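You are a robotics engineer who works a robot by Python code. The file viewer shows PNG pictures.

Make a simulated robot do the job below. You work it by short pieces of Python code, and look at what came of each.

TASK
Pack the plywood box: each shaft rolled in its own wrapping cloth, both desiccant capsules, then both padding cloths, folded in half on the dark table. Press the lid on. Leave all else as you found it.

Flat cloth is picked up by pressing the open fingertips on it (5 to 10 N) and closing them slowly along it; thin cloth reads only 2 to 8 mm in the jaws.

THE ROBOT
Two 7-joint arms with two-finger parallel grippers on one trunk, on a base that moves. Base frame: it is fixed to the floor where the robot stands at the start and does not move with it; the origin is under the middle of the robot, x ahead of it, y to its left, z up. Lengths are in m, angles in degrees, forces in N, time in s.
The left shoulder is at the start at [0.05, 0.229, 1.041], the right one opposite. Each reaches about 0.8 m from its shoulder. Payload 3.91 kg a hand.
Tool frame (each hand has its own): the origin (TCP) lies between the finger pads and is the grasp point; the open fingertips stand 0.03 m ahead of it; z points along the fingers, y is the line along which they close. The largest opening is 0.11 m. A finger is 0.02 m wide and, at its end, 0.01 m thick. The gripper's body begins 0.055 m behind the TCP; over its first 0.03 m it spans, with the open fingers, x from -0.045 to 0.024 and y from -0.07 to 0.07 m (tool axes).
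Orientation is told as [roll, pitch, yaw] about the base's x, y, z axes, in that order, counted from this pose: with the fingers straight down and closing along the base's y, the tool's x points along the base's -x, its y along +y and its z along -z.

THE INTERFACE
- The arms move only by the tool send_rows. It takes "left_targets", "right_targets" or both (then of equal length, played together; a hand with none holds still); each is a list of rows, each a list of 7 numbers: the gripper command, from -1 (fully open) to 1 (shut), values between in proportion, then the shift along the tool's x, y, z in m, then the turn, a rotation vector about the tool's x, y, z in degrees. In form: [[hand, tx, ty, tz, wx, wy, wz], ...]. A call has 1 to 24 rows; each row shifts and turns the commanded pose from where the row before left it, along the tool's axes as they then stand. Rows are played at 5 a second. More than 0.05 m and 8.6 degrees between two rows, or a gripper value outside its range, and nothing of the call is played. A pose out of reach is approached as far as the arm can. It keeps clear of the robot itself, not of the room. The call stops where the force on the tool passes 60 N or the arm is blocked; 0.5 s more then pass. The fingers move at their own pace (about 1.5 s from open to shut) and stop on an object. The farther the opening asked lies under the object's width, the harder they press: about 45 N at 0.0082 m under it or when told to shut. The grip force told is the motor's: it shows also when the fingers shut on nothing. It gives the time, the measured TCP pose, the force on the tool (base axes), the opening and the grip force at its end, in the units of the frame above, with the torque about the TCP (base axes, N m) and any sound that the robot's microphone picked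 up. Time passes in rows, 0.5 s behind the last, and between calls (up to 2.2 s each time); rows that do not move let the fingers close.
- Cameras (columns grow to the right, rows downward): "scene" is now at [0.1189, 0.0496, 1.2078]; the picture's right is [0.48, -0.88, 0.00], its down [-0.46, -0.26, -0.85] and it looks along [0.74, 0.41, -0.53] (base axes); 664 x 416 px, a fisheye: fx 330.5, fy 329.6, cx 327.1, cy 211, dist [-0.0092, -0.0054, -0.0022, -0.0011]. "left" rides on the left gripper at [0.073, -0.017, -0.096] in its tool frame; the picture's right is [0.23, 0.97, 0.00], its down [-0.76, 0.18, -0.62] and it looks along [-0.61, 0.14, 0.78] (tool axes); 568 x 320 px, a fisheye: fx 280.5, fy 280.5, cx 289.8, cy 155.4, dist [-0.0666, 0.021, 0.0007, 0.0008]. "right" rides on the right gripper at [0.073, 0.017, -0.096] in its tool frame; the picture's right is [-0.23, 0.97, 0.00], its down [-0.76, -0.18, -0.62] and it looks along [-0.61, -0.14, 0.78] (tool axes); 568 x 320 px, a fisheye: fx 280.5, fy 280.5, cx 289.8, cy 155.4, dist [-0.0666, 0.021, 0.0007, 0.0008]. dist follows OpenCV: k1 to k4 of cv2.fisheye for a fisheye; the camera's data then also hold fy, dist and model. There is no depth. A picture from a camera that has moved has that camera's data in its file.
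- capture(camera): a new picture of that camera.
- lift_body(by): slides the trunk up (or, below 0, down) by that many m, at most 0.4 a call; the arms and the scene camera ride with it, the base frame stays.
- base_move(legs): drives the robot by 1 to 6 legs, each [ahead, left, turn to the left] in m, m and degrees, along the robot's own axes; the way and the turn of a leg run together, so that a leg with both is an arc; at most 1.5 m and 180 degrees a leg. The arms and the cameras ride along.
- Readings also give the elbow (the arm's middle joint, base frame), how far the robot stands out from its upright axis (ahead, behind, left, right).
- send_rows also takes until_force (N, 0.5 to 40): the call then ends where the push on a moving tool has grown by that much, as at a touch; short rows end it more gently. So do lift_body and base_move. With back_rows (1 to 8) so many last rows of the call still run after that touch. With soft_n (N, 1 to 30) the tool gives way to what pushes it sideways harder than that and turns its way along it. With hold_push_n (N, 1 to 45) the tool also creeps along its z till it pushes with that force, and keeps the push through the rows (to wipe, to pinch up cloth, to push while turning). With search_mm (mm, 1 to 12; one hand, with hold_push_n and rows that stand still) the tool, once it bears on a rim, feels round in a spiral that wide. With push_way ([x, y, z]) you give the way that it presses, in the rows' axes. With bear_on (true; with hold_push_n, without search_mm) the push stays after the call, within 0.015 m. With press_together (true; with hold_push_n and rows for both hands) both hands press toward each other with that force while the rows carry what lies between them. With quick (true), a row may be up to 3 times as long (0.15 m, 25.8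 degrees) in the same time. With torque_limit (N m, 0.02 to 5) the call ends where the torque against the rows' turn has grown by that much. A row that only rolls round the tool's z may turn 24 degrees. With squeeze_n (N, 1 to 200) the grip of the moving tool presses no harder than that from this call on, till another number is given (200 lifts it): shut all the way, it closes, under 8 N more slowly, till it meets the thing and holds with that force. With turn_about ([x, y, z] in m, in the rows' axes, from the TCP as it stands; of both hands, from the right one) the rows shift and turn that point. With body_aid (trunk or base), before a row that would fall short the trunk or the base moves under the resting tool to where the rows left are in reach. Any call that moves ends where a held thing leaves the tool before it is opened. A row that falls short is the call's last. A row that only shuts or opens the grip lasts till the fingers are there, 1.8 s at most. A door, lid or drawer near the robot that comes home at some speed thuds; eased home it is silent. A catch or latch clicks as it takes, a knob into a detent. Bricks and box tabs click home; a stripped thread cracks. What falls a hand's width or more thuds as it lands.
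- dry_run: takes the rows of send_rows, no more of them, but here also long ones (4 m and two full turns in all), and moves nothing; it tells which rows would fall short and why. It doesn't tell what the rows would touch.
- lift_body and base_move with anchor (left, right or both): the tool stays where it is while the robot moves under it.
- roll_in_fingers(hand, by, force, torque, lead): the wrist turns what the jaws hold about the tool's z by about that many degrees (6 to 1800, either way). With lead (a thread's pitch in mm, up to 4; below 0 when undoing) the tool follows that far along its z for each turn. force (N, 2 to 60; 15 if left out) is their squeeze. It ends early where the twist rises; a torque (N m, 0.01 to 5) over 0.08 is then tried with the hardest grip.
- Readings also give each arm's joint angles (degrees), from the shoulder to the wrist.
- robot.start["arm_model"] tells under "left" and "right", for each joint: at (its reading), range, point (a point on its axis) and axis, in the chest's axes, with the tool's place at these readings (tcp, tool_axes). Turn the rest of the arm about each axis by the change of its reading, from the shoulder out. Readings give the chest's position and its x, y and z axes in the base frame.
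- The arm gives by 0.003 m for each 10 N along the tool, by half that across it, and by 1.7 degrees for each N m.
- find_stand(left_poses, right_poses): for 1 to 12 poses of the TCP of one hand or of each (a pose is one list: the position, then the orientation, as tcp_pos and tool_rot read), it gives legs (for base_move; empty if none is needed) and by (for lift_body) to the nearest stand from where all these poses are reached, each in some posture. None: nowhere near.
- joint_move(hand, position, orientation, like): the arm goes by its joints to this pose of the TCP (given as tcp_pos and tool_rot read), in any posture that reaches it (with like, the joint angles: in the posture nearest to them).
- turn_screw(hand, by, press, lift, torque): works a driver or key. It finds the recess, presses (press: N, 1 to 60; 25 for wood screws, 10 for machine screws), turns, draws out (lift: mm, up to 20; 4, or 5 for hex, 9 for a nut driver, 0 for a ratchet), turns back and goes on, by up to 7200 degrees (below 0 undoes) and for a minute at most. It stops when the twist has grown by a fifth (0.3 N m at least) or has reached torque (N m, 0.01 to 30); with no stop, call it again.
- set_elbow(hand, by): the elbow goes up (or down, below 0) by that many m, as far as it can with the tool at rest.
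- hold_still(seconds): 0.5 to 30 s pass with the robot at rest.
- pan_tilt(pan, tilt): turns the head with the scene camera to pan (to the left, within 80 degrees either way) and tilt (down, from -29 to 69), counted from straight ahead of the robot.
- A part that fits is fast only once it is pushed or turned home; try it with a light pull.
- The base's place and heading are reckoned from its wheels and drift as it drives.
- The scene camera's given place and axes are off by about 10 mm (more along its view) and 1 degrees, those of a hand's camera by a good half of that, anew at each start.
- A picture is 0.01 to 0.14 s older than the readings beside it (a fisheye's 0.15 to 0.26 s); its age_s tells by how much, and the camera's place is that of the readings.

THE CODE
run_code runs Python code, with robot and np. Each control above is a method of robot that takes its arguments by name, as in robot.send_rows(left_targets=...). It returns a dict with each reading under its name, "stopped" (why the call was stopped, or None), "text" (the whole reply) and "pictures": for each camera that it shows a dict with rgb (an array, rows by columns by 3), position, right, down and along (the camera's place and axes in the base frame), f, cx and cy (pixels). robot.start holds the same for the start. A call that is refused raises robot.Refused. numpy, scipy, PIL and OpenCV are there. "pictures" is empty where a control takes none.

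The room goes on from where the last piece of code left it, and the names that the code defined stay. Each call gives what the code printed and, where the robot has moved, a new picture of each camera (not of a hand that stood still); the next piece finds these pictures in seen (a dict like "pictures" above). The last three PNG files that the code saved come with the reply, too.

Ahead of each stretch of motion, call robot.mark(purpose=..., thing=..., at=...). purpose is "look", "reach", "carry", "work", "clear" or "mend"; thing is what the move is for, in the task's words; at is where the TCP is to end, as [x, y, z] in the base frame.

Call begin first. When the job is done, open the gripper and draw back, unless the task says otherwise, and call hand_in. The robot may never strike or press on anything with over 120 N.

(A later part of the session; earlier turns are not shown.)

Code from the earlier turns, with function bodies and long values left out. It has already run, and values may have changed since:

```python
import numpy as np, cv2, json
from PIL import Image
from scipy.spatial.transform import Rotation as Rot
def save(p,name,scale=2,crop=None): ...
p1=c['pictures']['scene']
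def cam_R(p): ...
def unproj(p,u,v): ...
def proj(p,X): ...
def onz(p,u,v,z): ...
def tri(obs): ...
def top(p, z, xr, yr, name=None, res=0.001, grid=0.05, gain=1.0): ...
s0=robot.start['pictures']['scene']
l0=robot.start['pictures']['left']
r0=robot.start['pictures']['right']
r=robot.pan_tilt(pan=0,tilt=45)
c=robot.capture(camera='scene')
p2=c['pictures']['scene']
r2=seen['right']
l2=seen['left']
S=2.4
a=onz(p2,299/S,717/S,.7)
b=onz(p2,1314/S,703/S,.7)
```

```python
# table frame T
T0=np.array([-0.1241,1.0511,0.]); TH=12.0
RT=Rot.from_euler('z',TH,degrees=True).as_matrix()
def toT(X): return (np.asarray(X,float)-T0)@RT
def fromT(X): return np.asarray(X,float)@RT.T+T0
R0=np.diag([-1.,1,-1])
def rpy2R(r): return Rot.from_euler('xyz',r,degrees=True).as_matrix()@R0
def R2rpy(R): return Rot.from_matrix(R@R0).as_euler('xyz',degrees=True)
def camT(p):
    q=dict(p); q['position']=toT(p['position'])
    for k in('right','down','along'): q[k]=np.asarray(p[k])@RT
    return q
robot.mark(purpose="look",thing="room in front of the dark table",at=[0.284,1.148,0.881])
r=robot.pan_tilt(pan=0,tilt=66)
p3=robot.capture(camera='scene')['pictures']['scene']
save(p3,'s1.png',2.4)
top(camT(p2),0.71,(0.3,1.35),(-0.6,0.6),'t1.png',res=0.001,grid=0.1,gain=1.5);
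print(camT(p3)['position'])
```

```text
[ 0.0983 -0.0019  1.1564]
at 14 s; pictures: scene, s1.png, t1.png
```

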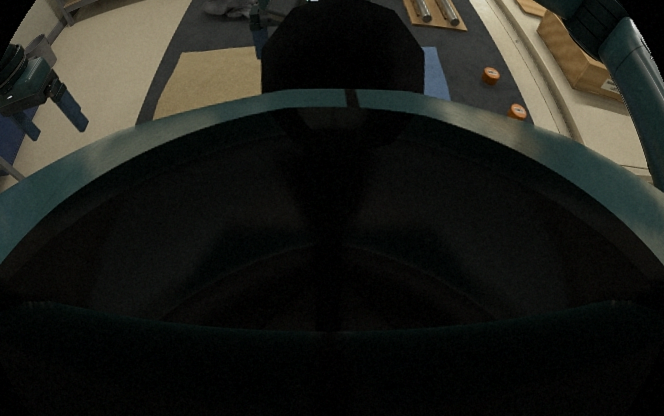

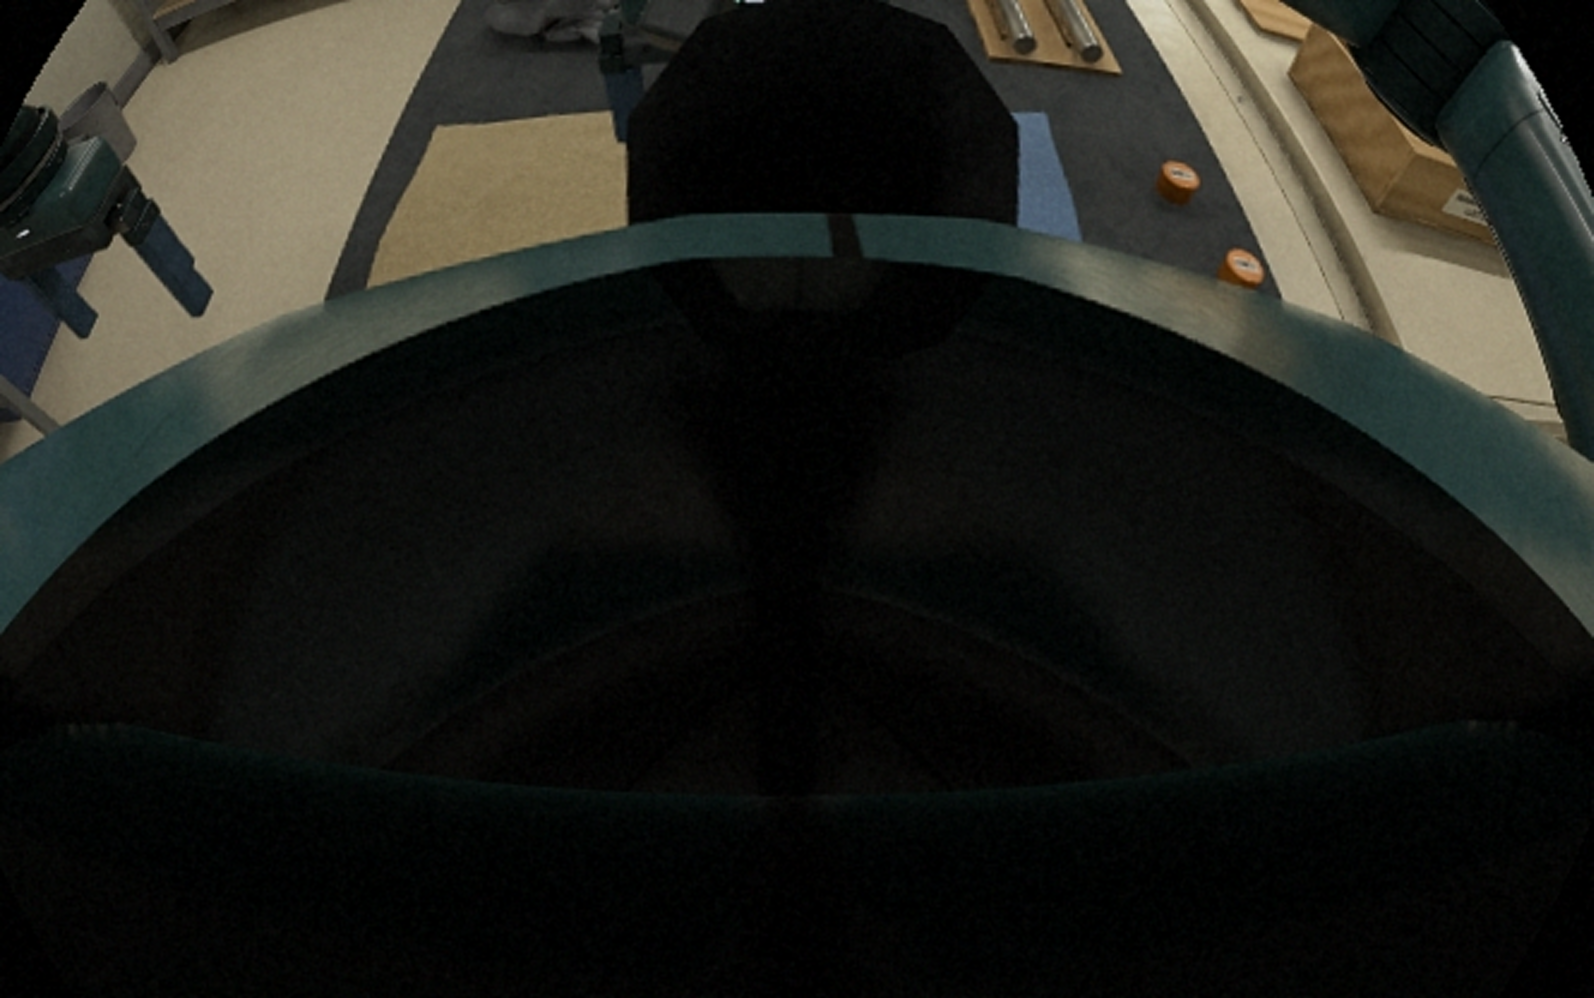

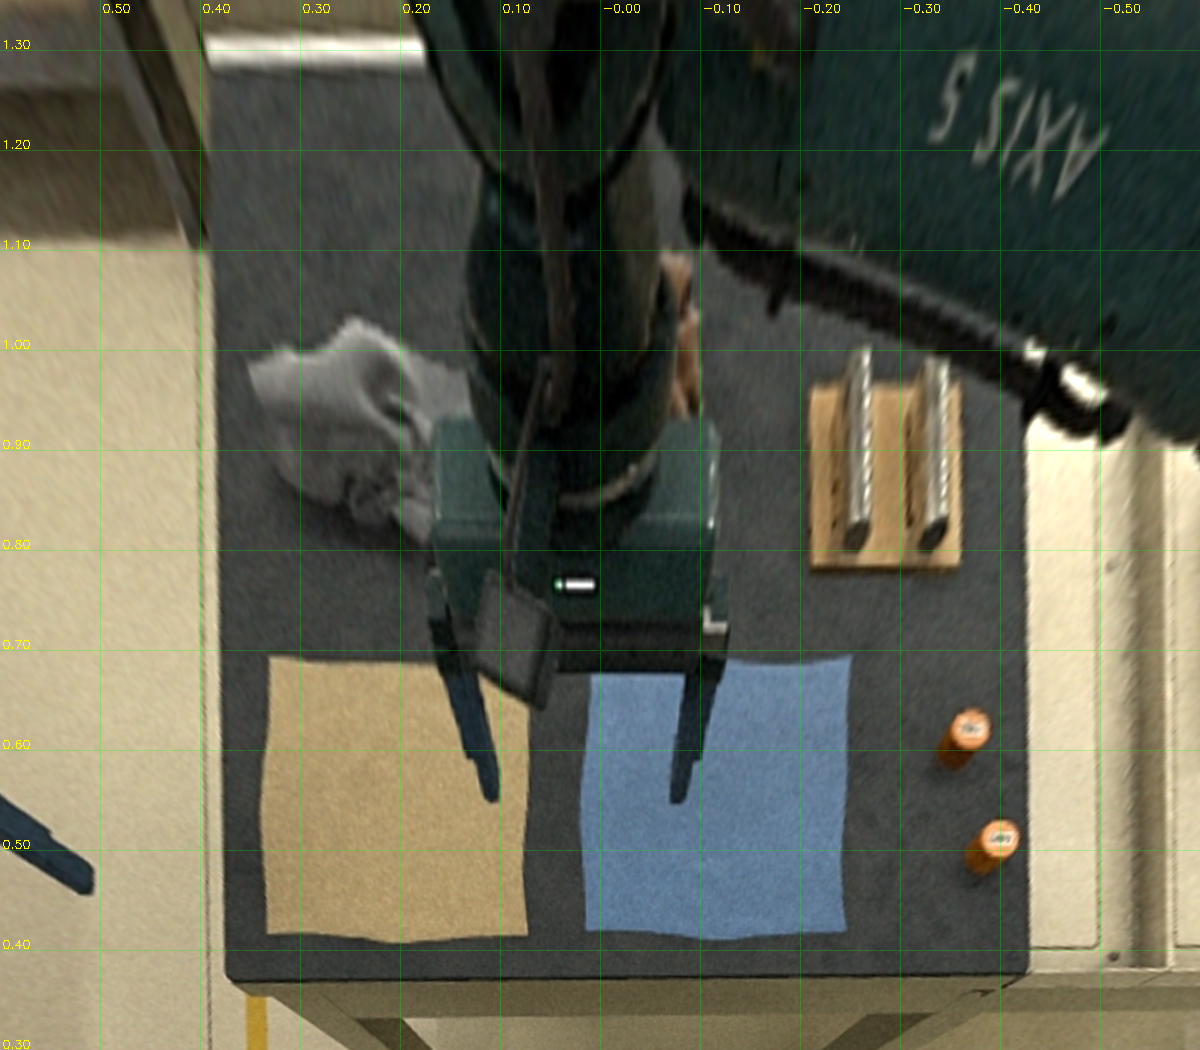

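```python
r=robot.pan_tilt(pan=0,tilt=42)
last=r
P2=camT(p2)
print('feet',onz(P2,563/S,945/S,0),onz(P2,1062/S,930/S,0))
for z in (0.08,0.12,0.16): print('stretcher',z,onz(P2,800/S,893/S,z),onz(P2,800/S,930/S,z-0.05))
def RTool(yaw=0,pitch=0,roll=0):
    # orientation in T frame
    return rpy2R([roll,pitch,yaw])
def poseB(p,R): return list(map(float,fromT(p)))+list(map(float,R2rpy(RT@R)))
for p in ([0.7,-0.24,0.74],[0.8,-0.24,0.74],[0.87,-0.24,0.74],[0.95,0,0.74],[1.05,-0.6,0.76],[1.09,-0.8,0.76],[1.15,-0.8,0.76]):
    o=robot.find_stand(right_poses=[poseB(p,RTool())])
    print(p,o if o is None else {k:v for k,v in o.items() if k not in('pictures',)})
```

```text
feet [0.3852 0.3276 0.    ] [ 0.3947 -0.4251  0.    ]
stretcher 0.08 [ 0.4616 -0.0251  0.08  ] [ 0.4179 -0.0254  0.03  ]
stretcher 0.12 [ 0.4494 -0.0243  0.12  ] [ 0.4078 -0.0245  0.07  ]
stretcher 0.16 [ 0.4372 -0.0235  0.16  ] [ 0.3976 -0.0237  0.11  ]
[0.7, -0.24, 0.74] {'stopped': None, 'text': 'legs: [[0.0, -0.075, 0.0], [0.0, 0.0, 60.0]]\nby: -0.1', 'legs': [[0.0, -0.075, 0.0], [0.0, 0.0, 60.0]], 'by': -0.1}
[0.8, -0.24, 0.74] {'stopped': None, 'text': 'legs: [[0.0, -0.15, 0.0], [0.0, 0.0, 60.0]]\nby: -0.1', 'legs': [[0.0, -0.15, 0.0], [0.0, 0.0, 60.0]], 'by': -0.1}
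[0.87, -0.24, 0.74] {'stopped': None, 'text': 'legs: None\nby: None', 'legs': None, 'by': None}
[0.95, 0, 0.74] {'stopped': None, 'text': 'legs: [[0.75, 0.675, 0.0]]\nby: 0.0', 'legs': [[0.75, 0.675, 0.0]], 'by': 0.0}
[1.05, -0.6, 0.76] {'stopped': None, 'text': 'legs: None\nby: None', 'legs': None, 'by': None}
[1.09, -0.8, 0.76] {'stopped': None, 'text': 'legs: None\nby: None', 'legs': None, 'by': None}
[1.15, -0.8, 0.76] {'stopped': None, 'text': 'legs: None\nby: None', 'legs': None, 'by': None}
at 15 s; pictures: scene
```

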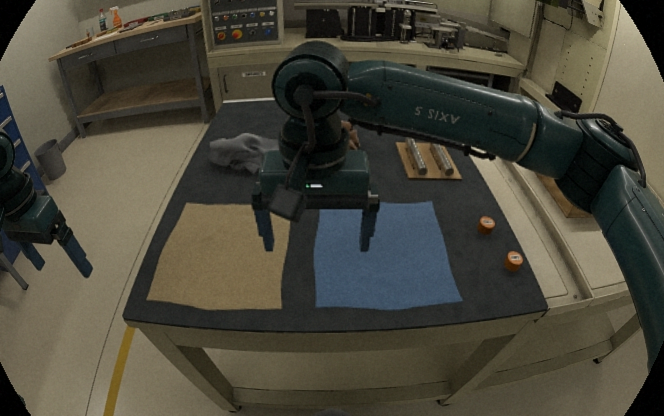

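```python
p4=seen['scene']
AM=robot.start['arm_model']
def fk_chest(h,q,all=False):
    m=AM[h]; R=np.eye(3); t=np.zeros(3); pts=[]; axs=[]
    for i in range(7):
        a=np.array(m['axis'][i]); a/=np.linalg.norm(a); p=np.array(m['point'][i])
        pts.append(R@p+t); axs.append(R@a)
        th=np.radians(q[i]-m['at'][i]); K=np.array([[0,-a[2],a[1]],[a[2],0,-a[0]],[-a[1],a[0],0]])
        Ri=np.eye(3)+np.sin(th)*K+(1-np.cos(th))*K@K
        t=R@(p-Ri@p)+t; R=R@Ri
    P=R@np.array(m['tcp'])+t; RR=R@np.array(m['tool_axes']).T
    return (P,RR,np.array(pts),np.array(axs)) if all else (P,RR)
def ik(h,P,R,q0,stand,it=80):
    # stand=(x,y,heading,chest z) in T
    Rs=Rot.from_euler('z',stand[2],degrees=True).as_matrix()
    P=Rs.T@(np.array(P)-[stand[0],stand[1],stand[3]]); R=Rs.T@R
    rg=np.array(AM[h]['range'],float); q=np.array(q0,float); mid=rg.mean(1); hw=(rg[:,1]-rg[:,0])/2
    for k in range(it):
        p,r,pts,ax=fk_chest(h,q,True)
        e=np.r_[P-p,0.2*Rot.from_matrix(R@r.T).as_rotvec()]
        J=np.vstack([np.cross(ax,p-pts).T,0.2*ax.T])
        Ji=J.T@np.linalg.inv(J@J.T+2e-4*np.eye(6))
        g=-((q-mid)/hw)**7*0.15
        dq=Ji@e+(np.eye(7)-np.linalg.pinv(J)@J)@g*(k<it-10)
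        dq*=min(1,0.3/np.abs(dq).max())
        q=np.clip(q+np.degrees(dq),rg[:,0]+1,rg[:,1]-1)
        if np.linalg.norm(e)<2e-4 and k>12: break
    return q,np.linalg.norm(e),Rs@pts[3]+[stand[0],stand[1],stand[3]]
def tool(r,h): return toT(r[h+'_tcp_pos']), RT.T@rpy2R(r[h+'_tool_rot'])
def stand_of(r):
    x,y,hd=r['robot x, y, heading']; c=toT(r['chest position']); return (c[0],c[1],hd-TH,c[2])
def draw_fingers(p,P,R,w,im,sc,off=(0,0)):
    for s in(-1,1):
        pts=np.array([[x,s*(w/2+y),z] for z in(0.03,0.0) for x,y in((-.01,0),(.01,0),(.01,.01),(-.01,.01))])
        uv=(proj(p,P+pts@R.T)-off+0.5)*sc-0.5
        for a,b in[(0,1),(1,2),(2,3),(3,0),(0,4),(1,5),(2,6),(3,7)]:
            cv2.line(im,tuple(np.int32(uv[a])),tuple(np.int32(uv[b])),(255,0,0),1)
def over(p,r,hands,name,sc=2.5,crop=None,gain=1.4):
    im=p['rgb']; off=(0,0)
    if crop: im=im[crop[1]:crop[3],crop[0]:crop[2]]; off=crop[:2]
    im=np.clip(cv2.resize(im,None,fx=sc,fy=sc,interpolation=cv2.INTER_CUBIC)*float(gain),0,255).astype(np.uint8)
    for h in hands: draw_fingers(p,*tool(r,h),r[h+'_gripper_width'],im,sc,np.array(off))
    Image.fromarray(im).save(name)
over(camT(r2),last,['right'],'a.png'); over(camT(l2),last,['left'],'b.png'); over(camT(p4),last,['left','right'],'c.png',4,(0,150,400,310))
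```

```text
at 15 s; pictures: a.png, b.png, c.png
```

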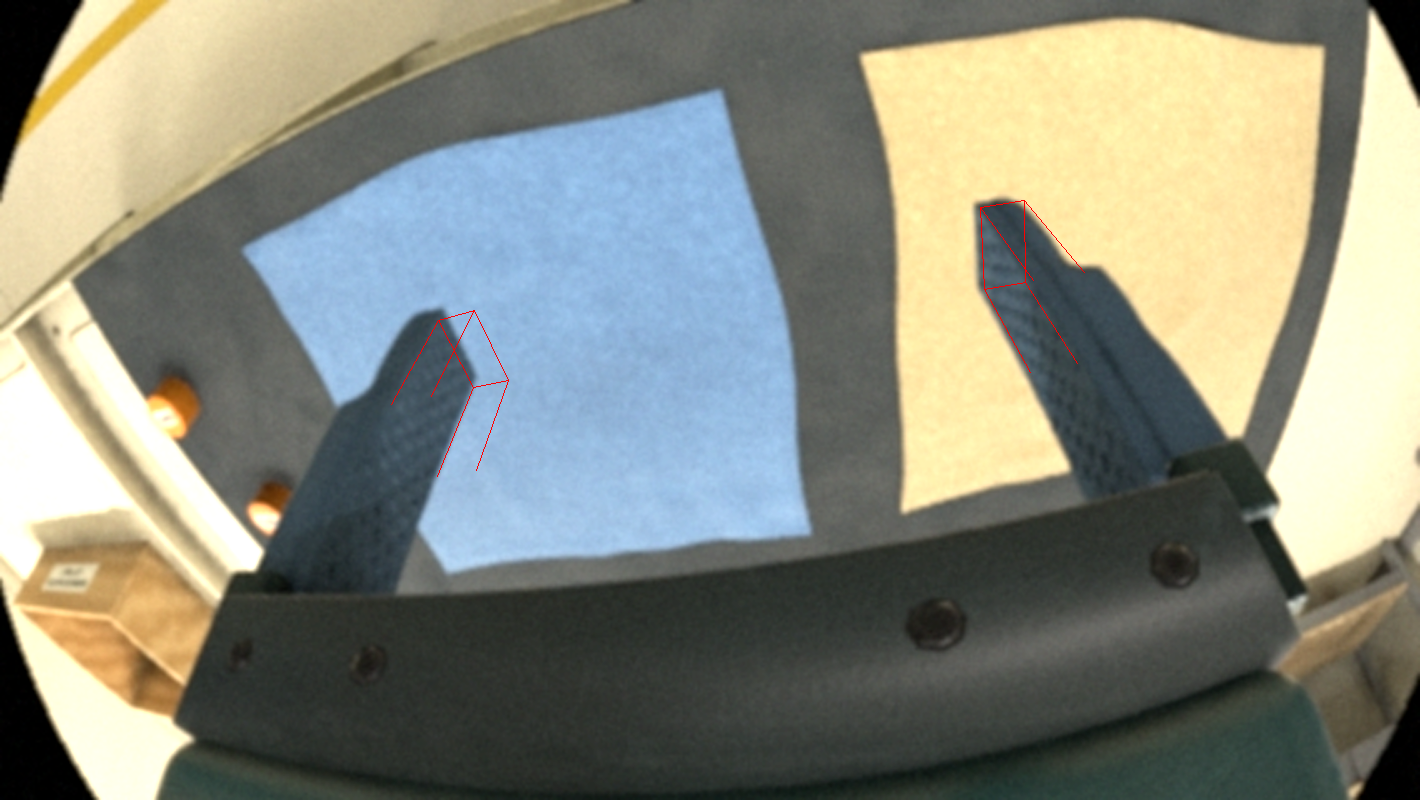

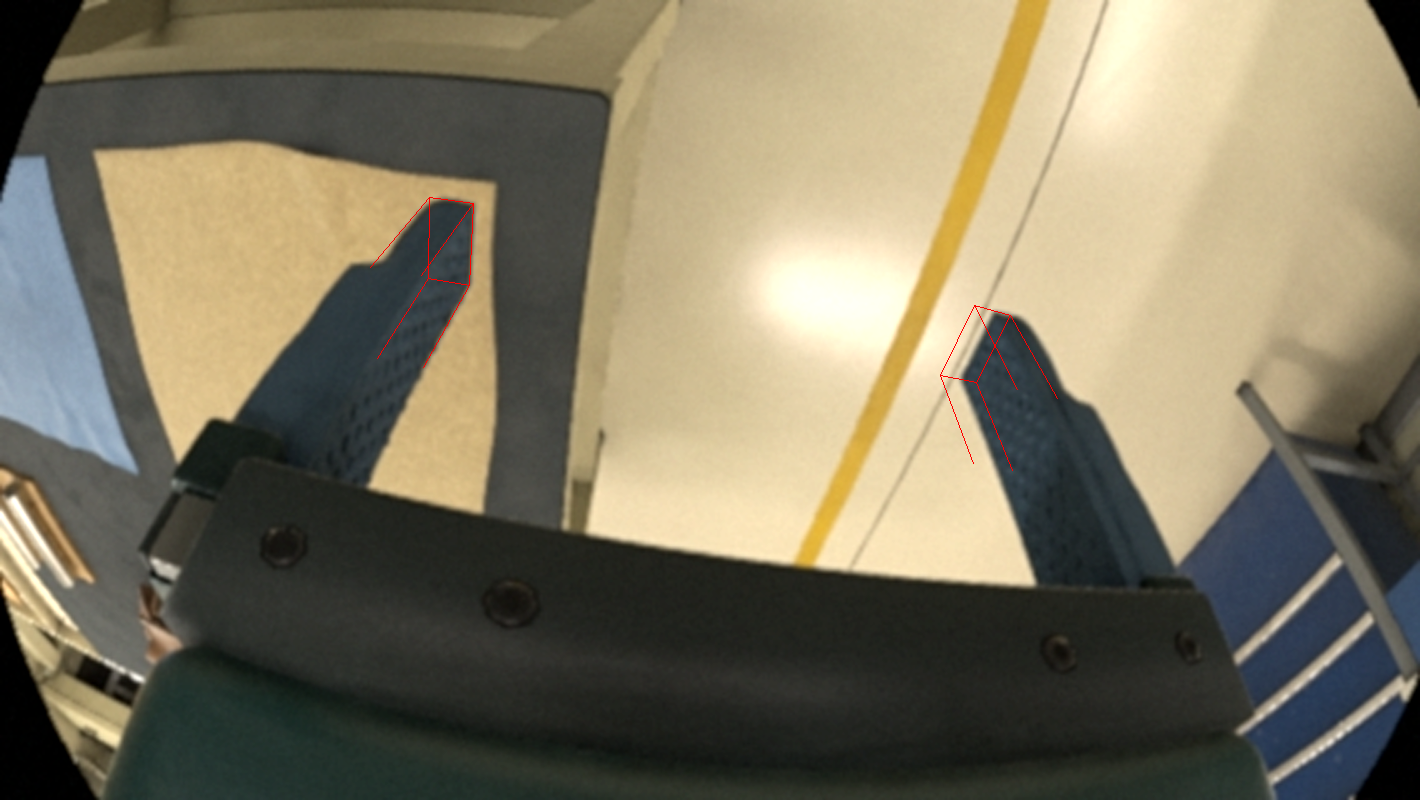

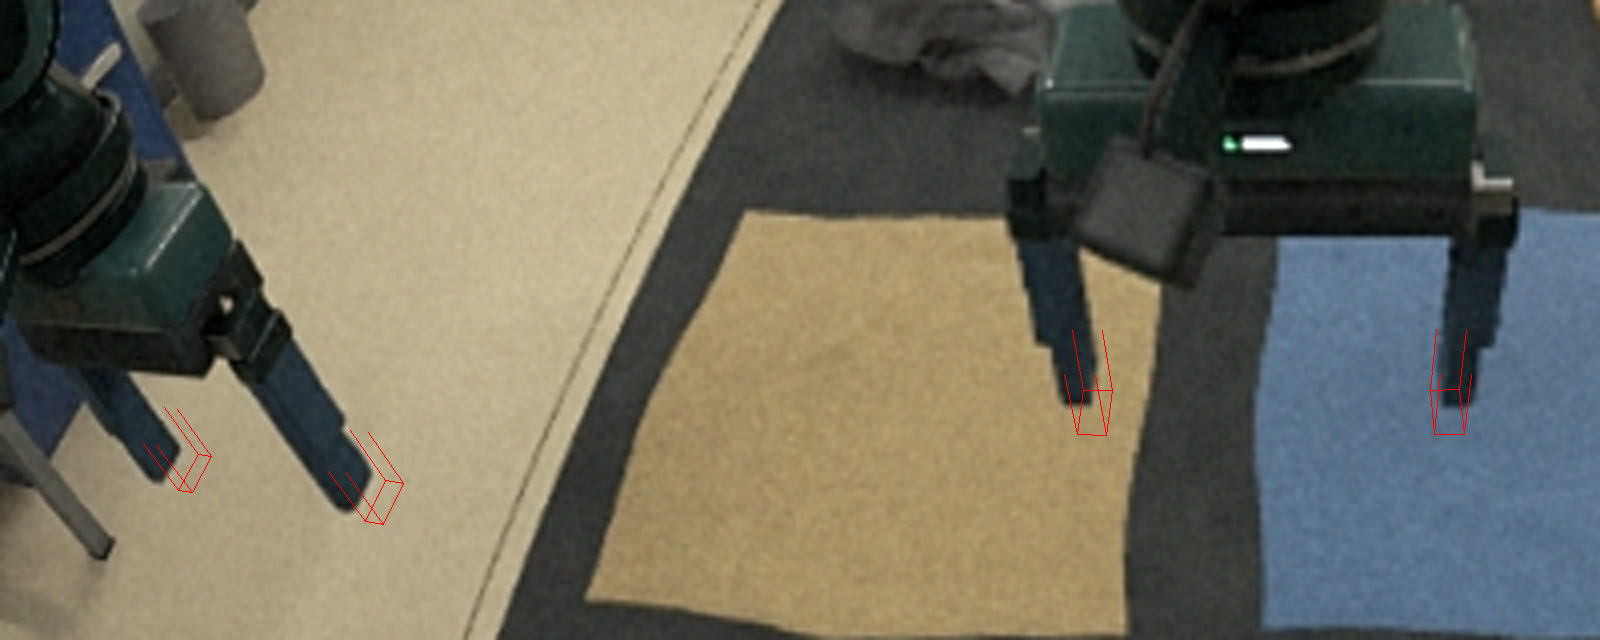

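```python
from scipy.optimize import least_squares
def px(U,V,s,off=(0,0)): return np.array([(U+.5)/s-.5+off[0],(V+.5)/s-.5+off[1]])
OBS=[]  # (cam name, picture(T), stand id, feature name or None, known point fn, uv, sigma)
def addf(cam,p,st,s,d,off=(0,0),sig=0.8):
    for n,(U,V) in d.items(): OBS.append((cam,p,st,n,None,px(U,V,s,off),sig))
def addk(cam,p,st,s,r,h,lst,off=(0,0),sig=0.8):
    P,R=tool(r,h); w=r[h+'_gripper_width']
    for (sg,x,y),(U,V) in lst: OBS.append((cam,p,st,None,(P,R,w,sg,x,y,h),px(U,V,s,off),sig))
R2,L2,P4,P1,S0,L0=map(camT,(r2,l2,p4,p1,s0,l0))
addf('right',R2,1,2.5,dict(bNR=(243,249),bNL=(722,89),bFL=(811,535),bFR=(449,574),tNR=(860,53),tNL=(1325,46),tFR=(902,515),dNR=(73,283),cap1=(166,420),cap2=(264,516)))
addk('right',R2,1,2.5,last,'right',[((1,.01,0),(976,204)),((1,-.01,0),(980,286)),((-1,.01,0),(444,309)),((-1,-.01,0),(475,376))])
addf('left',L2,1,2.5,dict(tNL=(497,183),tNR=(93,150),bNL=(46,156),bFL=(138,474),dNL=(611,95)))
addk('left',L2,1,2.5,last,'left',[((-1,.01,0),(474,204)),((-1,-.01,0),(471,286)),((1,.01,0),(996,313)),((1,-.01,0),(963,378))])
addf('scene',P2,1,2.4,dict(bNR=(1110,678),bNL=(760,689),bFR=(1038,439),tNR=(677,695),tNL=(355,675),tFL=(446,443),dNL=(297,718),dNR=(1314,703),cap1=(1238,578),cap2=(1171,491)))
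addk('scene',P4,1,4,last,'right',[((1,.01,.005),(1076,404)),((-1,.01,.005),(1458,404))],off=(0,150),sig=1.2)
addk('scene',P4,1,4,last,'left',[((-1,.01,.01),(350,512)),((-1,-.01,.01),(371,476)),((1,.01,0),(161,483)),((1,-.01,0),(179,447))],off=(0,150),sig=2)
addf('left',L0,0,2.5,dict(cap1=(1284,428),cap2=(1245,525),bFR=(1260,568),bNR=(1413,329),dNR=(1283,248),lineL=(990,258),lineR=(60,298)))
addf('scene',P1,0,2.4,dict(cap1=(766,492),cap2=(815,456),bFR=(812,422),bNR=(648,481),dNR=(712,567),lineL=(860,652)))
addf('scene',S0,0,2.4,dict(dNR=(304,655),bNR=(222,590),bNL=(135,550),bFL=(268,461),lineL=(461,693),lineR=(1163,846)))
addf('right',camT(r0),0,1,dict(lineR=(257,139)))
addk('scene',S0,0,2.4,robot.start,'left',[((-1,.01,.005),(548,690)),((1,.01,.005),(429,624))],sig=2)
addk('scene',S0,0,2.4,robot.start,'right',[((1,.01,.005),(1008,792)),((-1,.01,.005),(1216,854))],sig=2)
CORR={k:np.zeros(6) for k in('scene','left','right')}
def applyc(p,c):
    q=dict(p); R=cam_R(p); q['position']=p['position']+R@c[:3]; R=R@Rot.from_rotvec(c[3:]).as_matrix()
    q['right'],q['down'],q['along']=R.T; return q
def solve(verbose=True,zt_prior=None):
    global CORR,FEAT,ZT
    names=sorted({o[3] for o in OBS if o[3]}); sts=sorted({o[2] for o in OBS}-{1})
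    init=[]
    for n in names:
        o=[o for o in OBS if o[3]==n][0]; init.append(onz(o[1],*o[5],0.71))
    x0=np.r_[np.zeros(18),0.71,0.004,np.zeros(3*len(sts)),np.ravel(init)]
    k0=20+3*len(sts)
    def res(x,show=False):
        C=dict(zip(('scene','left','right'),x[:18].reshape(3,6))); F=dict(zip(names,x[k0:].reshape(-1,3))); out=[]
        for cam,p,st,n,kn,uv,sig in OBS:
            if n:
                X=F[n]
                if st!=1:
                    s=x[20+3*sts.index(st):][:3]; X=X+[s[0],s[1],0]+s[2]*np.array([-X[1],X[0],0])
            else:
                P,R,w,sg,a,b,h=kn; X=P+R@[a,sg*(w/2+b+x[19]*w/0.11),0.03]
            e=proj(applyc(p,C[cam]),X)-uv; out+=list(e/sig)
            if show and np.abs(e).max()>1.8: print(cam,st,n,e.round(1))
        for k,c in C.items():
            sp=np.array([.005,.005,.009]) if k=='scene' else np.array([.003,.003,.005])
            out+=list(c[:3]/sp)+list(c[3:]/np.radians(0.8 if k=='scene' else 0.5))
        for n in names:
            if n[0] in'bt' and len(n)==3: out.append((F[n][2]-x[18]-0.001)/0.001)
            if n in('dNR','dNL'): out.append((F[n][2]-x[18])/0.002)
        out+=list(x[20:k0]/0.03)
        if zt_prior: out.append((x[18]-zt_prior)/0.0015)
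        return np.array(out)
    s=least_squares(res,x0,loss='soft_l1',f_scale=2,x_scale=0.01); x=s.x
    CORR=dict(zip(('scene','left','right'),x[:18].reshape(3,6))); FEAT=dict(zip(names,x[k0:].reshape(-1,3))); ZT=x[18]
    if verbose:
        print('rms',np.sqrt(np.mean(res(x,True)**2)),'zt',ZT,'gap',x[19],'stands',x[20:k0])
        for k,c in CORR.items(): print(k,c[:3],np.degrees(c[3:]))
        for n in names: print(n,FEAT[n])
solve()
def C(name,p=None): return applyc(camT(seen[name] if p is None else p),CORR[name])
```

```text
scene 1 None [0.2 2.3]
scene 1 None [0.6 1.9]
scene 1 None [ 2.8 -0.7]
scene 1 None [ 2.7 -2.2]
scene 0 bFL [-2.  -0.5]
scene 0 None [-2.5 -1.7]
scene 0 None [-2.8 -1.3]
rms 0.8029744102297836 zt 0.7101926734940923 gap 0.00209685768316857 stands [-0.0002  0.004  -0.0033]
scene [-0.0002  0.0113  0.0144] [0.2452 0.0846 0.1812]
left [-0.0022 -0.0004  0.0017] [ 0.1902 -0.2411 -0.2349]
right [ 0.0026 -0.0008  0.0029] [-0.425   0.7239 -0.1835]
bFL [0.6782 0.006  0.7109]
bFR [ 0.6733 -0.2407  0.7117]
bNL [0.4133 0.0138 0.7112]
bNR [ 0.4107 -0.2341  0.7123]
cap1 [ 0.4856 -0.3697  0.7296]
cap2 [ 0.5818 -0.3433  0.7303]
dNL [0.3681 0.3602 0.7093]
dNR [ 0.3759 -0.418   0.7035]
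lineL [ 0.4116 -0.6028  0.6886]
lineR [ 0.4252 -1.2224  0.6797]
tFL [0.6788 0.3198 0.7112]
tFR [0.6732 0.0625 0.7112]
tNL [0.4118 0.3185 0.7106]
tNR [0.4086 0.0682 0.7117]
at 15 s; pictures: none, as the robot has not moved
```

```python
def Rdir(camyaw,lean=0,lean_dir=None):
    """tool down, tool x (camera side) pointing to heading camyaw; then fingers lean by `lean` toward heading lean_dir (default camyaw => camera on top)"""
    R=Rot.from_euler('z',camyaw-180,degrees=True).as_matrix()@R0
    d=np.radians(camyaw if lean_dir is None else lean_dir)
    ax=np.array([np.sin(d),-np.cos(d),0])
    return Rot.from_rotvec(ax*np.radians(lean)).as_matrix()@R
P2c=applyc(P2,CORR['scene'])
for z in (0.725,0.735):
  for n,uv,dz in [('s1 near',(308,385),0),('s1 far',(205,112),0.01),('s2 near',(524,392),0),('s2 far',(398,135),.01)]:
    print(z,n,onz(P2c,*px(*uv,8,(385,105)),z+dz))
print('rack',[onz(P2c,*px(*uv,8,(385,105)),0.716) for uv in[(193,432),(624,440),(95,152),(475,168)]])
print('dia',np.linalg.norm(onz(P2c,*px(274,385,8,(385,105)),0.73)-onz(P2c,*px(342,385,8,(385,105)),0.73)))
def chain(h,poses,stand,q0,n=8):
    q=np.array(q0,float); P0,Ra=poses[0]
    for P,R in poses[1:]:
        rv=Rot.from_matrix(R@Ra.T).as_rotvec(); worst=0
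        for s in np.linspace(0,1,n+1)[1:]:
            q,e,el=ik(h,np.array(P0)+(np.array(P)-P0)*s,Rot.from_rotvec(rv*s).as_matrix()@Ra,q,stand,it=30); worst=max(worst,e)
        print(np.round(P,3),q.round(0),'err %.3f/%.3f'%(e,worst),'elbow',el.round(2)); P0,Ra=np.array(P),R
    return q
st=(0.04,0,10,1.04)
print('right')
chain('right',[tool(last,'right'),([0.55,-0.2,0.88],Rdir(90,20,30)),([0.83,-0.235,0.76],Rdir(0,50)),([0.83,-0.31,0.76],Rdir(0,50)),([0.47,-0.11,0.75],Rdir(90,50)),([0.42,-0.2,0.74],Rdir(90)),([0.45,-0.11,0.75],Rdir(0,70)),([0.68,-0.11,0.75],Rdir(0,70)),([0.66,-0.11,0.75],Rdir(90)),([0.47,0.19,0.75],Rdir(90,50))],st,last['right_joint angles'])
print('left')
chain('left',[tool(last,'left'),([0.42,-0.03,0.74],Rdir(90)),([0.42,0.28,0.74],Rdir(90)),([0.45,0.19,0.75],Rdir(0,70)),([0.68,0.19,0.75],Rdir(0,70))],st,last['left_joint angles'])
chain('left',[tool(last,'left'),([0.42,-0.03,0.74],Rdir(-90)),([0.42,0.28,0.74],Rdir(-90)),([0.45,0.19,0.75],Rdir(0,70)),([0.68,0.19,0.75],Rdir(0,70))],st,last['left_joint angles'])
```

```text
0.725 s1 near [ 0.7734 -0.2409  0.725 ]
0.725 s1 far [ 0.9277 -0.2401  0.735 ]
0.725 s2 near [ 0.7738 -0.3128  0.725 ]
0.725 s2 far [ 0.9178 -0.3091  0.735 ]
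0.735 s1 near [ 0.7588 -0.2355  0.735 ]
0.735 s1 far [ 0.9092 -0.2346  0.745 ]
0.735 s2 near [ 0.7591 -0.3058  0.735 ]
0.735 s2 far [ 0.8996 -0.302   0.745 ]
rack [array([ 0.7598, -0.2028,  0.716 ]), array([ 0.7625, -0.3461,  0.716 ]), array([ 0.9297, -0.2031,  0.716 ]), array([ 0.9309, -0.3464,  0.716 ])]
dia 0.022020570411624918
right
[ 0.55 -0.2   0.88] [ 93.  68. -90. 114. -97.  74. -33.] err 0.000/0.000 elbow [ 0.31 -0.47  1.05]
[ 0.83  -0.235  0.76 ] [  73.   34.  -89.   46. -128.   31.   45.] err 0.000/0.000 elbow [ 0.41 -0.33  0.96]
[ 0.83 -0.31  0.76] [  74.   39.  -93.   41. -111.   25.   29.] err 0.000/0.000 elbow [ 0.4  -0.35  0.97]
[ 0.47 -0.11  0.75] [ 54.  68. -80. 110. -64.  39. -64.] err 0.000/0.000 elbow [ 0.29 -0.47  0.97]
[ 0.42 -0.2   0.74] [  66.   68.  -87.  126. -108.   80.  -20.] err 0.000/0.000 elbow [ 0.3  -0.47  0.99]
[ 0.45 -0.11  0.75] [  94.   11. -146.  132. -163.  109.  159.] err 0.041/0.176 elbow [ 0.44 -0.21  1.05]
[ 0.68 -0.11  0.75] [  98.   20. -146.   94. -163.   64.  144.] err 0.038/0.039 elbow [ 0.44 -0.26  1.07]
[ 0.66 -0.11  0.75] [ 84.  27. -99.  59. -89.  77. -48.] err 0.000/0.059 elbow [ 0.43 -0.29  1.01]
[0.47 0.19 0.75] [  63.   18.  -86.   90. -104.   36.  -15.] err 0.000/0.000 elbow [ 0.41 -0.25  0.9 ]
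left
[ 0.42 -0.03  0.74] [  80.   -2. -100.   88.   80.  -80.   -9.] err 0.000/0.000 elbow [0.35 0.26 0.98]
[0.42 0.28 0.74] [ 79.  50. -96. 108.  78. -78. -40.] err 0.000/0.000 elbow [0.22 0.49 1.  ]
[0.45 0.19 0.75] [  57.   45. -105.  125.  -26.  -75.  -79.] err 0.000/0.000 elbow [0.21 0.47 0.91]
[0.68 0.19 0.75] [ 59.  23. -85.  76. -11. -43. -92.] err 0.000/0.000 elbow [0.28 0.38 0.89]
[ 0.42 -0.03  0.74] [ 70.  -1. -89.  88.  70. -91. 168.] err 0.000/0.000 elbow [0.34 0.26 0.94]
[0.42 0.28 0.74] [ 66.  50. -81. 108.  73. -86. 138.] err 0.000/0.000 elbow [0.21 0.49 0.96]
[0.45 0.19 0.75] [-21. -20.  -6. 125.   4. -38. 153.] err 0.000/0.000 elbow [-0.01  0.11  0.76]
[0.68 0.19 0.75] [ 25. -22.   6.  75.  -4. -31. 160.] err 0.004/0.004 elbow [0.21 0.15 0.79]
at 15 s; pictures: none, as the robot has not moved
```

```python
def G(w): return float(np.clip(1-2*w/0.11,-1,1))
grip={'left':-1.0,'right':-1.0}
def rep(r,hands=('left','right')):
    global last
    last=r
    if r.get('stopped'): print('STOPPED:',r['stopped'])
    for h in hands:
        P,R=tool(r,h)
        print(h,'P',P.round(4),'z',R[:,2].round(2),'x',R[:,0].round(2),'F',(np.array(r[h+'_wrist_force'])@RT).round(1),'w',r[h+'_gripper_width'],'gf',r[h+'_gripper_force'],'q',np.round(r[h+'_joint angles']).astype(int).tolist(),'el',toT(r[h+'_elbow']).round(2))
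    known=('clock','left_','right_','trunk','robot x','stands','chest','head pan')
    for l in r['text'].split('\n'):
        if not l.startswith(known): print('  >',l)
    return r
def rows_from(P,R,poses):
    rows=[]
    for p,r,g in poses:
        rows.append([float(g)]+list(map(float,R.T@(np.array(p)-P)))+list(map(float,np.degrees(Rot.from_matrix(R.T@r).as_rotvec()))))
        P,R=np.array(p),r
    return rows
def sample(P,R,g,wps,n=None,v=0.04,w=7.5,ease=True,blend=True):
    """wps: list of (p,R,grip or None). Returns dense poses, with rounded corners and eased ends."""
    ps=[np.array(P,float)];Rs=[R];gs=[g]
    for p,r,gg in wps:
        ps.append(ps[-1] if p is None else np.array(p,float)); Rs.append(Rs[-1] if r is None else r); gs.append(gs[-1] if gg is None else gg)
    rv=[Rot.from_matrix(Rs[i+1]@Rs[i].T).as_rotvec() for i in range(len(wps))]
    L=np.array([max(np.linalg.norm(ps[i+1]-ps[i])/v,np.degrees(np.linalg.norm(rv[i]))/w,0.3) for i in range(len(wps))])
    cum=np.r_[0,np.cumsum(L)]; tot=cum[-1]
    def at(s):
        s=min(max(s,0),tot); i=min(np.searchsorted(cum,s,side='right')-1,len(L)-1); f=(s-cum[i])/L[i]
        return ps[i]+(ps[i+1]-ps[i])*f,Rot.from_rotvec(rv[i]*f).as_matrix()@Rs[i],gs[i]+(gs[i+1]-gs[i])*f
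    need=int(np.ceil(tot+(1.2 if ease else 0)))
    n=need if n is None else max(n,int(np.ceil(tot)))
    st=np.ones(n)
    if ease and n>=need and n>2: st[0]=st[-1]=0.4
    ss=np.cumsum(st)/st.sum()*tot; out=[]
    for k,s in enumerate(ss):
        p,r,gg=at(s)
        if blend and k<n-1:
            d=min(0.8,s,tot-s); p=(at(s-d)[0]+2*p+at(s+d)[0])/4
        out.append((p,r,gg))
    return out
def plan(left=None,right=None,n=None,start=None,**kw):
    W={h:x for h,x in(('left',left),('right',right)) if x is not None}
    S_={h:(start[h] if start and h in start else tool(last,h)) for h in W}
    N=max(len(sample(*S_[h],grip[h],W[h],n=n,**kw)) for h in W)
    return {h:rows_from(*S_[h],sample(*S_[h],grip[h],W[h],n=N,**kw)) for h in W}
def play(rows,quiet=False,**opt):
    global last
    N=len(next(iter(rows.values()))); k=int(np.ceil(N/24)); m=int(np.ceil(N/k))
    for i in range(0,N,m):
        r=robot.send_rows(**{h+'_targets':x[i:i+m] for h,x in rows.items()},**opt); last=r
        for h,x in rows.items(): grip[h]=x[i:i+m][-1][0]
        if r.get('stopped'): break
    if not quiet or r.get('stopped'): rep(r,tuple(rows))
    return r
def go(left=None,right=None,n=None,v=0.04,w=7.5,start=None,hold=0,ease=True,blend=True,quiet=False,**opt):
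    rows=plan(left,right,n,start,v=v,w=w,ease=ease,blend=blend)
    for h in rows: rows[h]+=[[rows[h][-1][0],0,0,0,0,0,0]]*hold
    return play(rows,quiet,**opt)
def dry(left=None,right=None):
    a={}
    for h,W in(('left',left),('right',right)):
        if W is None: continue
        P,R=tool(last,h); ps=[]; p0,r0=P,R
        for p,r,g in W:
            p0=p0 if p is None else p; r0=r0 if r is None else r; ps.append((p0,r0,grip[h]))
        a[h+'_targets']=rows_from(P,R,ps)
    t=robot.dry_run(**a)['text']; print('DRY:',t); return t
def mark(purpose,thing,at): robot.mark(purpose=purpose,thing=thing,at=[round(float(x),3) for x in fromT(at)])
mark('reach','first shaft',[0.80,-0.24,0.80])
r=rep(robot.base_move(legs=[[0.04,0.0,10]]))
print(stand_of(r))
dry(right=[([0.62,-0.15,0.89],Rdir(90,20,20),None),([0.79,-0.24,0.81],Rdir(0,50),None),([0.83,-0.24,0.75],Rdir(0,50),None)])
```

```text
left P [0.3322 0.466  0.877 ] z [ 0.    0.01 -1.  ] x [-0.99 -0.16 -0.  ] F [ 0.   0.1 -0.1] w 0.1099 gf 0.0 q [44, 84, -37, 116, 89, -99, 29] el [0.05 0.55 1.02]
right P [0.4521 0.0831 0.8812] z [ 0.   -0.01 -1.  ] x [-0.99 -0.16 -0.  ] F [-0.4 -0.2 -0.5] w 0.1099 gf 0.0 q [88, 13, -83, 95, -91, 97, -98] el [ 0.44 -0.21  1.03]
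(np.float64(0.04380206920827229), np.float64(0.002139797437545723), 9.399999999999999, np.float64(1.0410999999999997))
DRY: every row is in reach
at 16 s; pictures: scene, right, left
```

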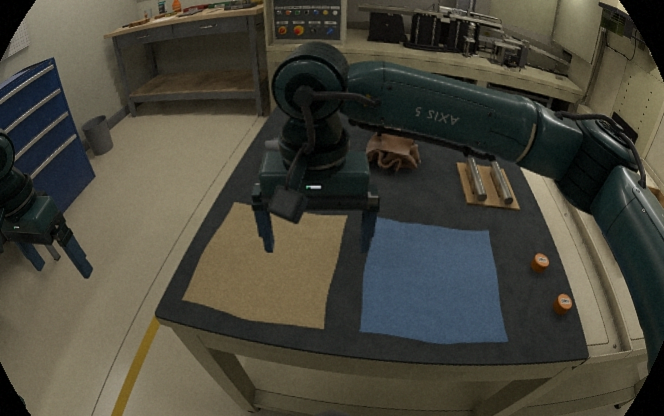

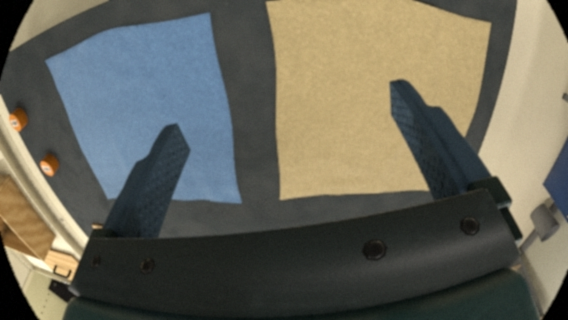

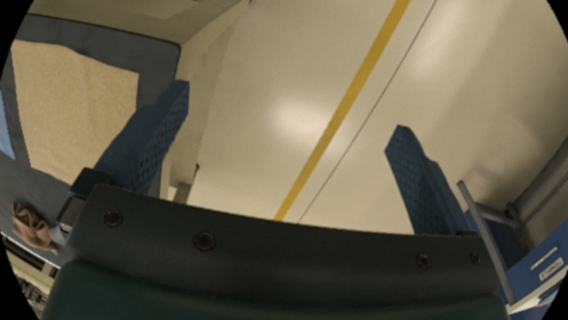

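```python
p5,r5,l5=seen['scene'],seen['right'],seen['left']; st5=last
mark('reach','first shaft',[0.80,-0.24,0.80])
go(right=[([0.62,-0.15,0.88],Rdir(90,20,20),G(0.08)),([0.80,-0.24,0.80],Rdir(0,50),G(0.05))],w=8.2)
def look(*names,scale=2.5,gain=1.25):
    out=[]
    for n in names:
        p=robot.capture(camera=n)['pictures'][n]; seen[n]=p
        save(np.clip(p['rgb']*float(gain),0,255).astype(np.uint8),n+'.png',2.4 if n=='scene' else scale); out.append(p)
    return out
p6,r6=look('scene','right'); st6=last
```

```text
right P [ 0.8003 -0.24    0.7992] z [ 0.77  0.   -0.64] x [0.64 0.   0.77] F [-0.  -0.7  0.1] w 0.0504 gf 0.1 q [64, 41, -65, 64, -141, 46, 42] el [ 0.38 -0.37  0.94]
  > right joints allow a turn about the tool's z of: [160.0, -250.0]
at 22 s; pictures: scene, right, scene.png, right.png
```

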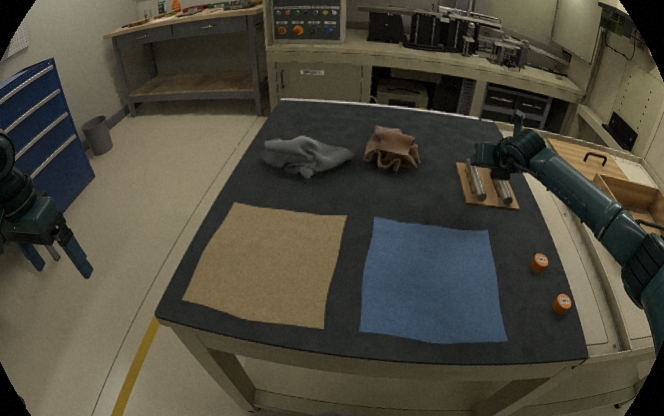

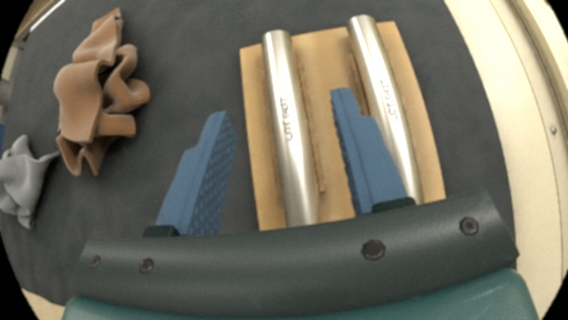

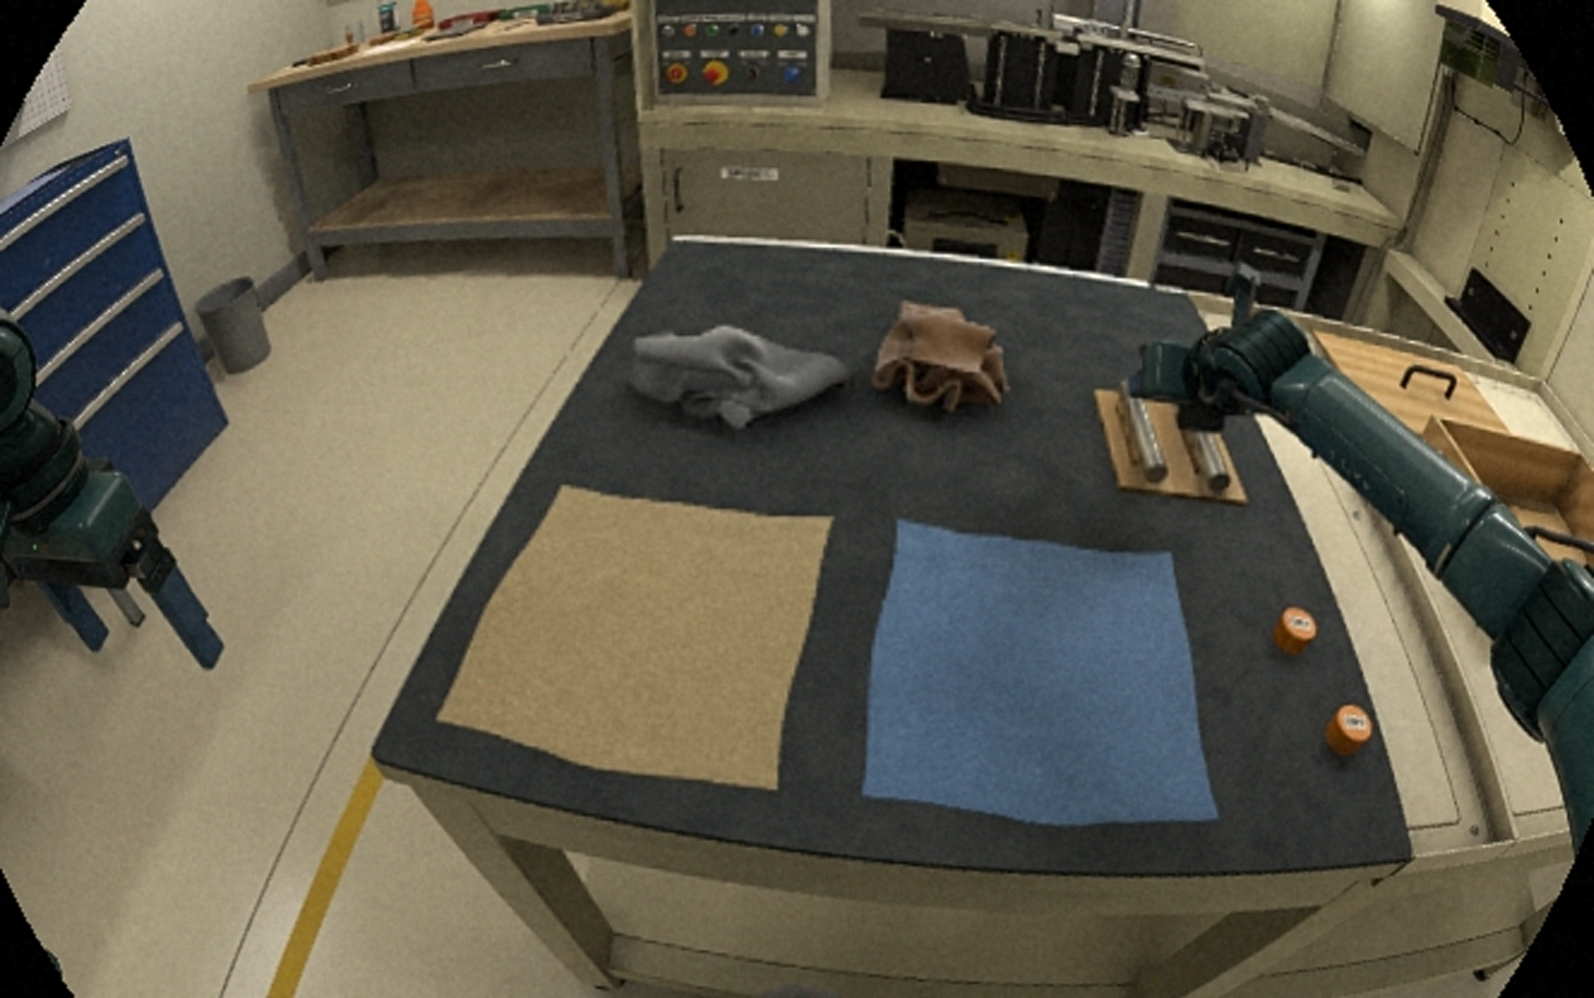

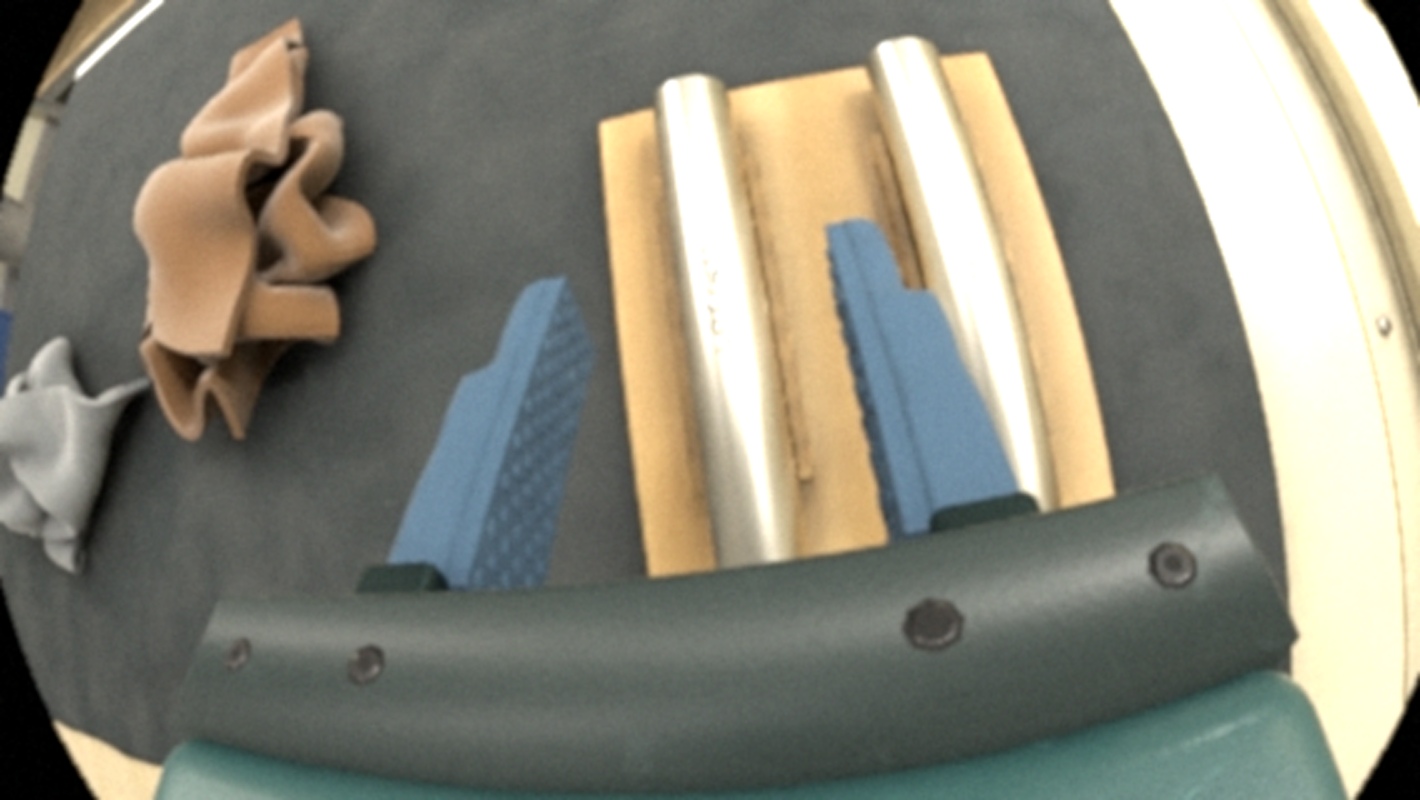

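```python
P6,R6,R5,L5=map(camT,(p6,r6,r5,l5))
# make the present stand the reference (id 1)
OBS[:]=[(c,p,(2 if s==1 else s),n,k,uv,sg) for c,p,s,n,k,uv,sg in OBS]
addf('scene',P6,1,2.4,dict(bNR=(1219,819),bNL=(863,794),bFR=(1171,552),bFL=(897,520),tNR=(778,789),tNL=(438,719),tFL=(562,485),tFR=(834,517),dNL=(371,755),dNR=(1411,858),cap1=(1354,723),cap2=(1299,623),rFL=(1095,391),rNL=(1120,487),rNR=(1246,499)))
addf('right',R6,1,2.5,dict(rFL=(598,122),rFR=(990,52)))
addf('scene',P2,2,8,dict(rNL=(193,432),rNR=(624,440),rFL=(95,152),rFR=(475,166)),off=(385,105))
addf('right',R5,1,1,dict(bNR=(45,60),bNL=(209,12.5),bFL=(241,203),tFR=(280,199),tNL=(491.5,22)))
addf('left',L5,1,1,dict(tNL=(138.5,72.5),tNR=(12.5,39),dNL=(181,44.5)))
solve()
top(C('right'),0.728,(0.74,0.98),(-0.38,-0.17),'a.png',res=0.0003,grid=0.02)
top(C('scene'),0.728,(0.74,0.98),(-0.38,-0.17),'b.png',res=0.0003,grid=0.02,gain=1.5);
```

```text
scene 2 None [-0.   2.2]
scene 2 None [ 2.4 -0.7]
scene 2 None [ 2.3 -2.2]
scene 0 bFL [-2.6 -0.8]
scene 0 None [-2.8 -2. ]
scene 0 None [-2.9 -1.3]
scene 0 None [-2.  -0.5]
left 1 tNR [-1.9 -1.3]
rms 0.7986862915735004 zt 0.7099403274897811 gap 0.002044767812851819 stands [-0.0007  0.0004  0.0002  0.0003  0.0001  0.0015]
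scene [-0.0005  0.01    0.0151] [0.0374 0.1457 0.1787]
left [-0.0018 -0.0001  0.002 ] [ 0.3398 -0.3911 -0.2416]
right [ 0.0026 -0.0006  0.003 ] [-0.3311  0.726  -0.208 ]
bFL [0.6764 0.0052 0.7108]
bFR [ 0.6723 -0.2419  0.7112]
bNL [0.4129 0.0127 0.7111]
bNR [ 0.4097 -0.2355  0.712 ]
cap1 [ 0.484  -0.3701  0.7291]
cap2 [ 0.5811 -0.3434  0.7296]
dNL [0.3681 0.3591 0.7085]
dNR [ 0.3743 -0.4177  0.7036]
lineL [ 0.4109 -0.6003  0.6862]
lineR [ 0.4203 -1.2199  0.6808]
rFL [ 0.9145 -0.2031  0.7189]
rFR [ 0.9107 -0.3393  0.7253]
rNL [ 0.7212 -0.1921  0.7407]
rNR [ 0.7685 -0.3515  0.7083]
tFL [0.6767 0.3162 0.7109]
tFR [0.6708 0.0615 0.711 ]
tNL [0.4115 0.3169 0.7108]
tNR [0.4088 0.0676 0.7109]
at 22 s; pictures: a.png, b.png
```

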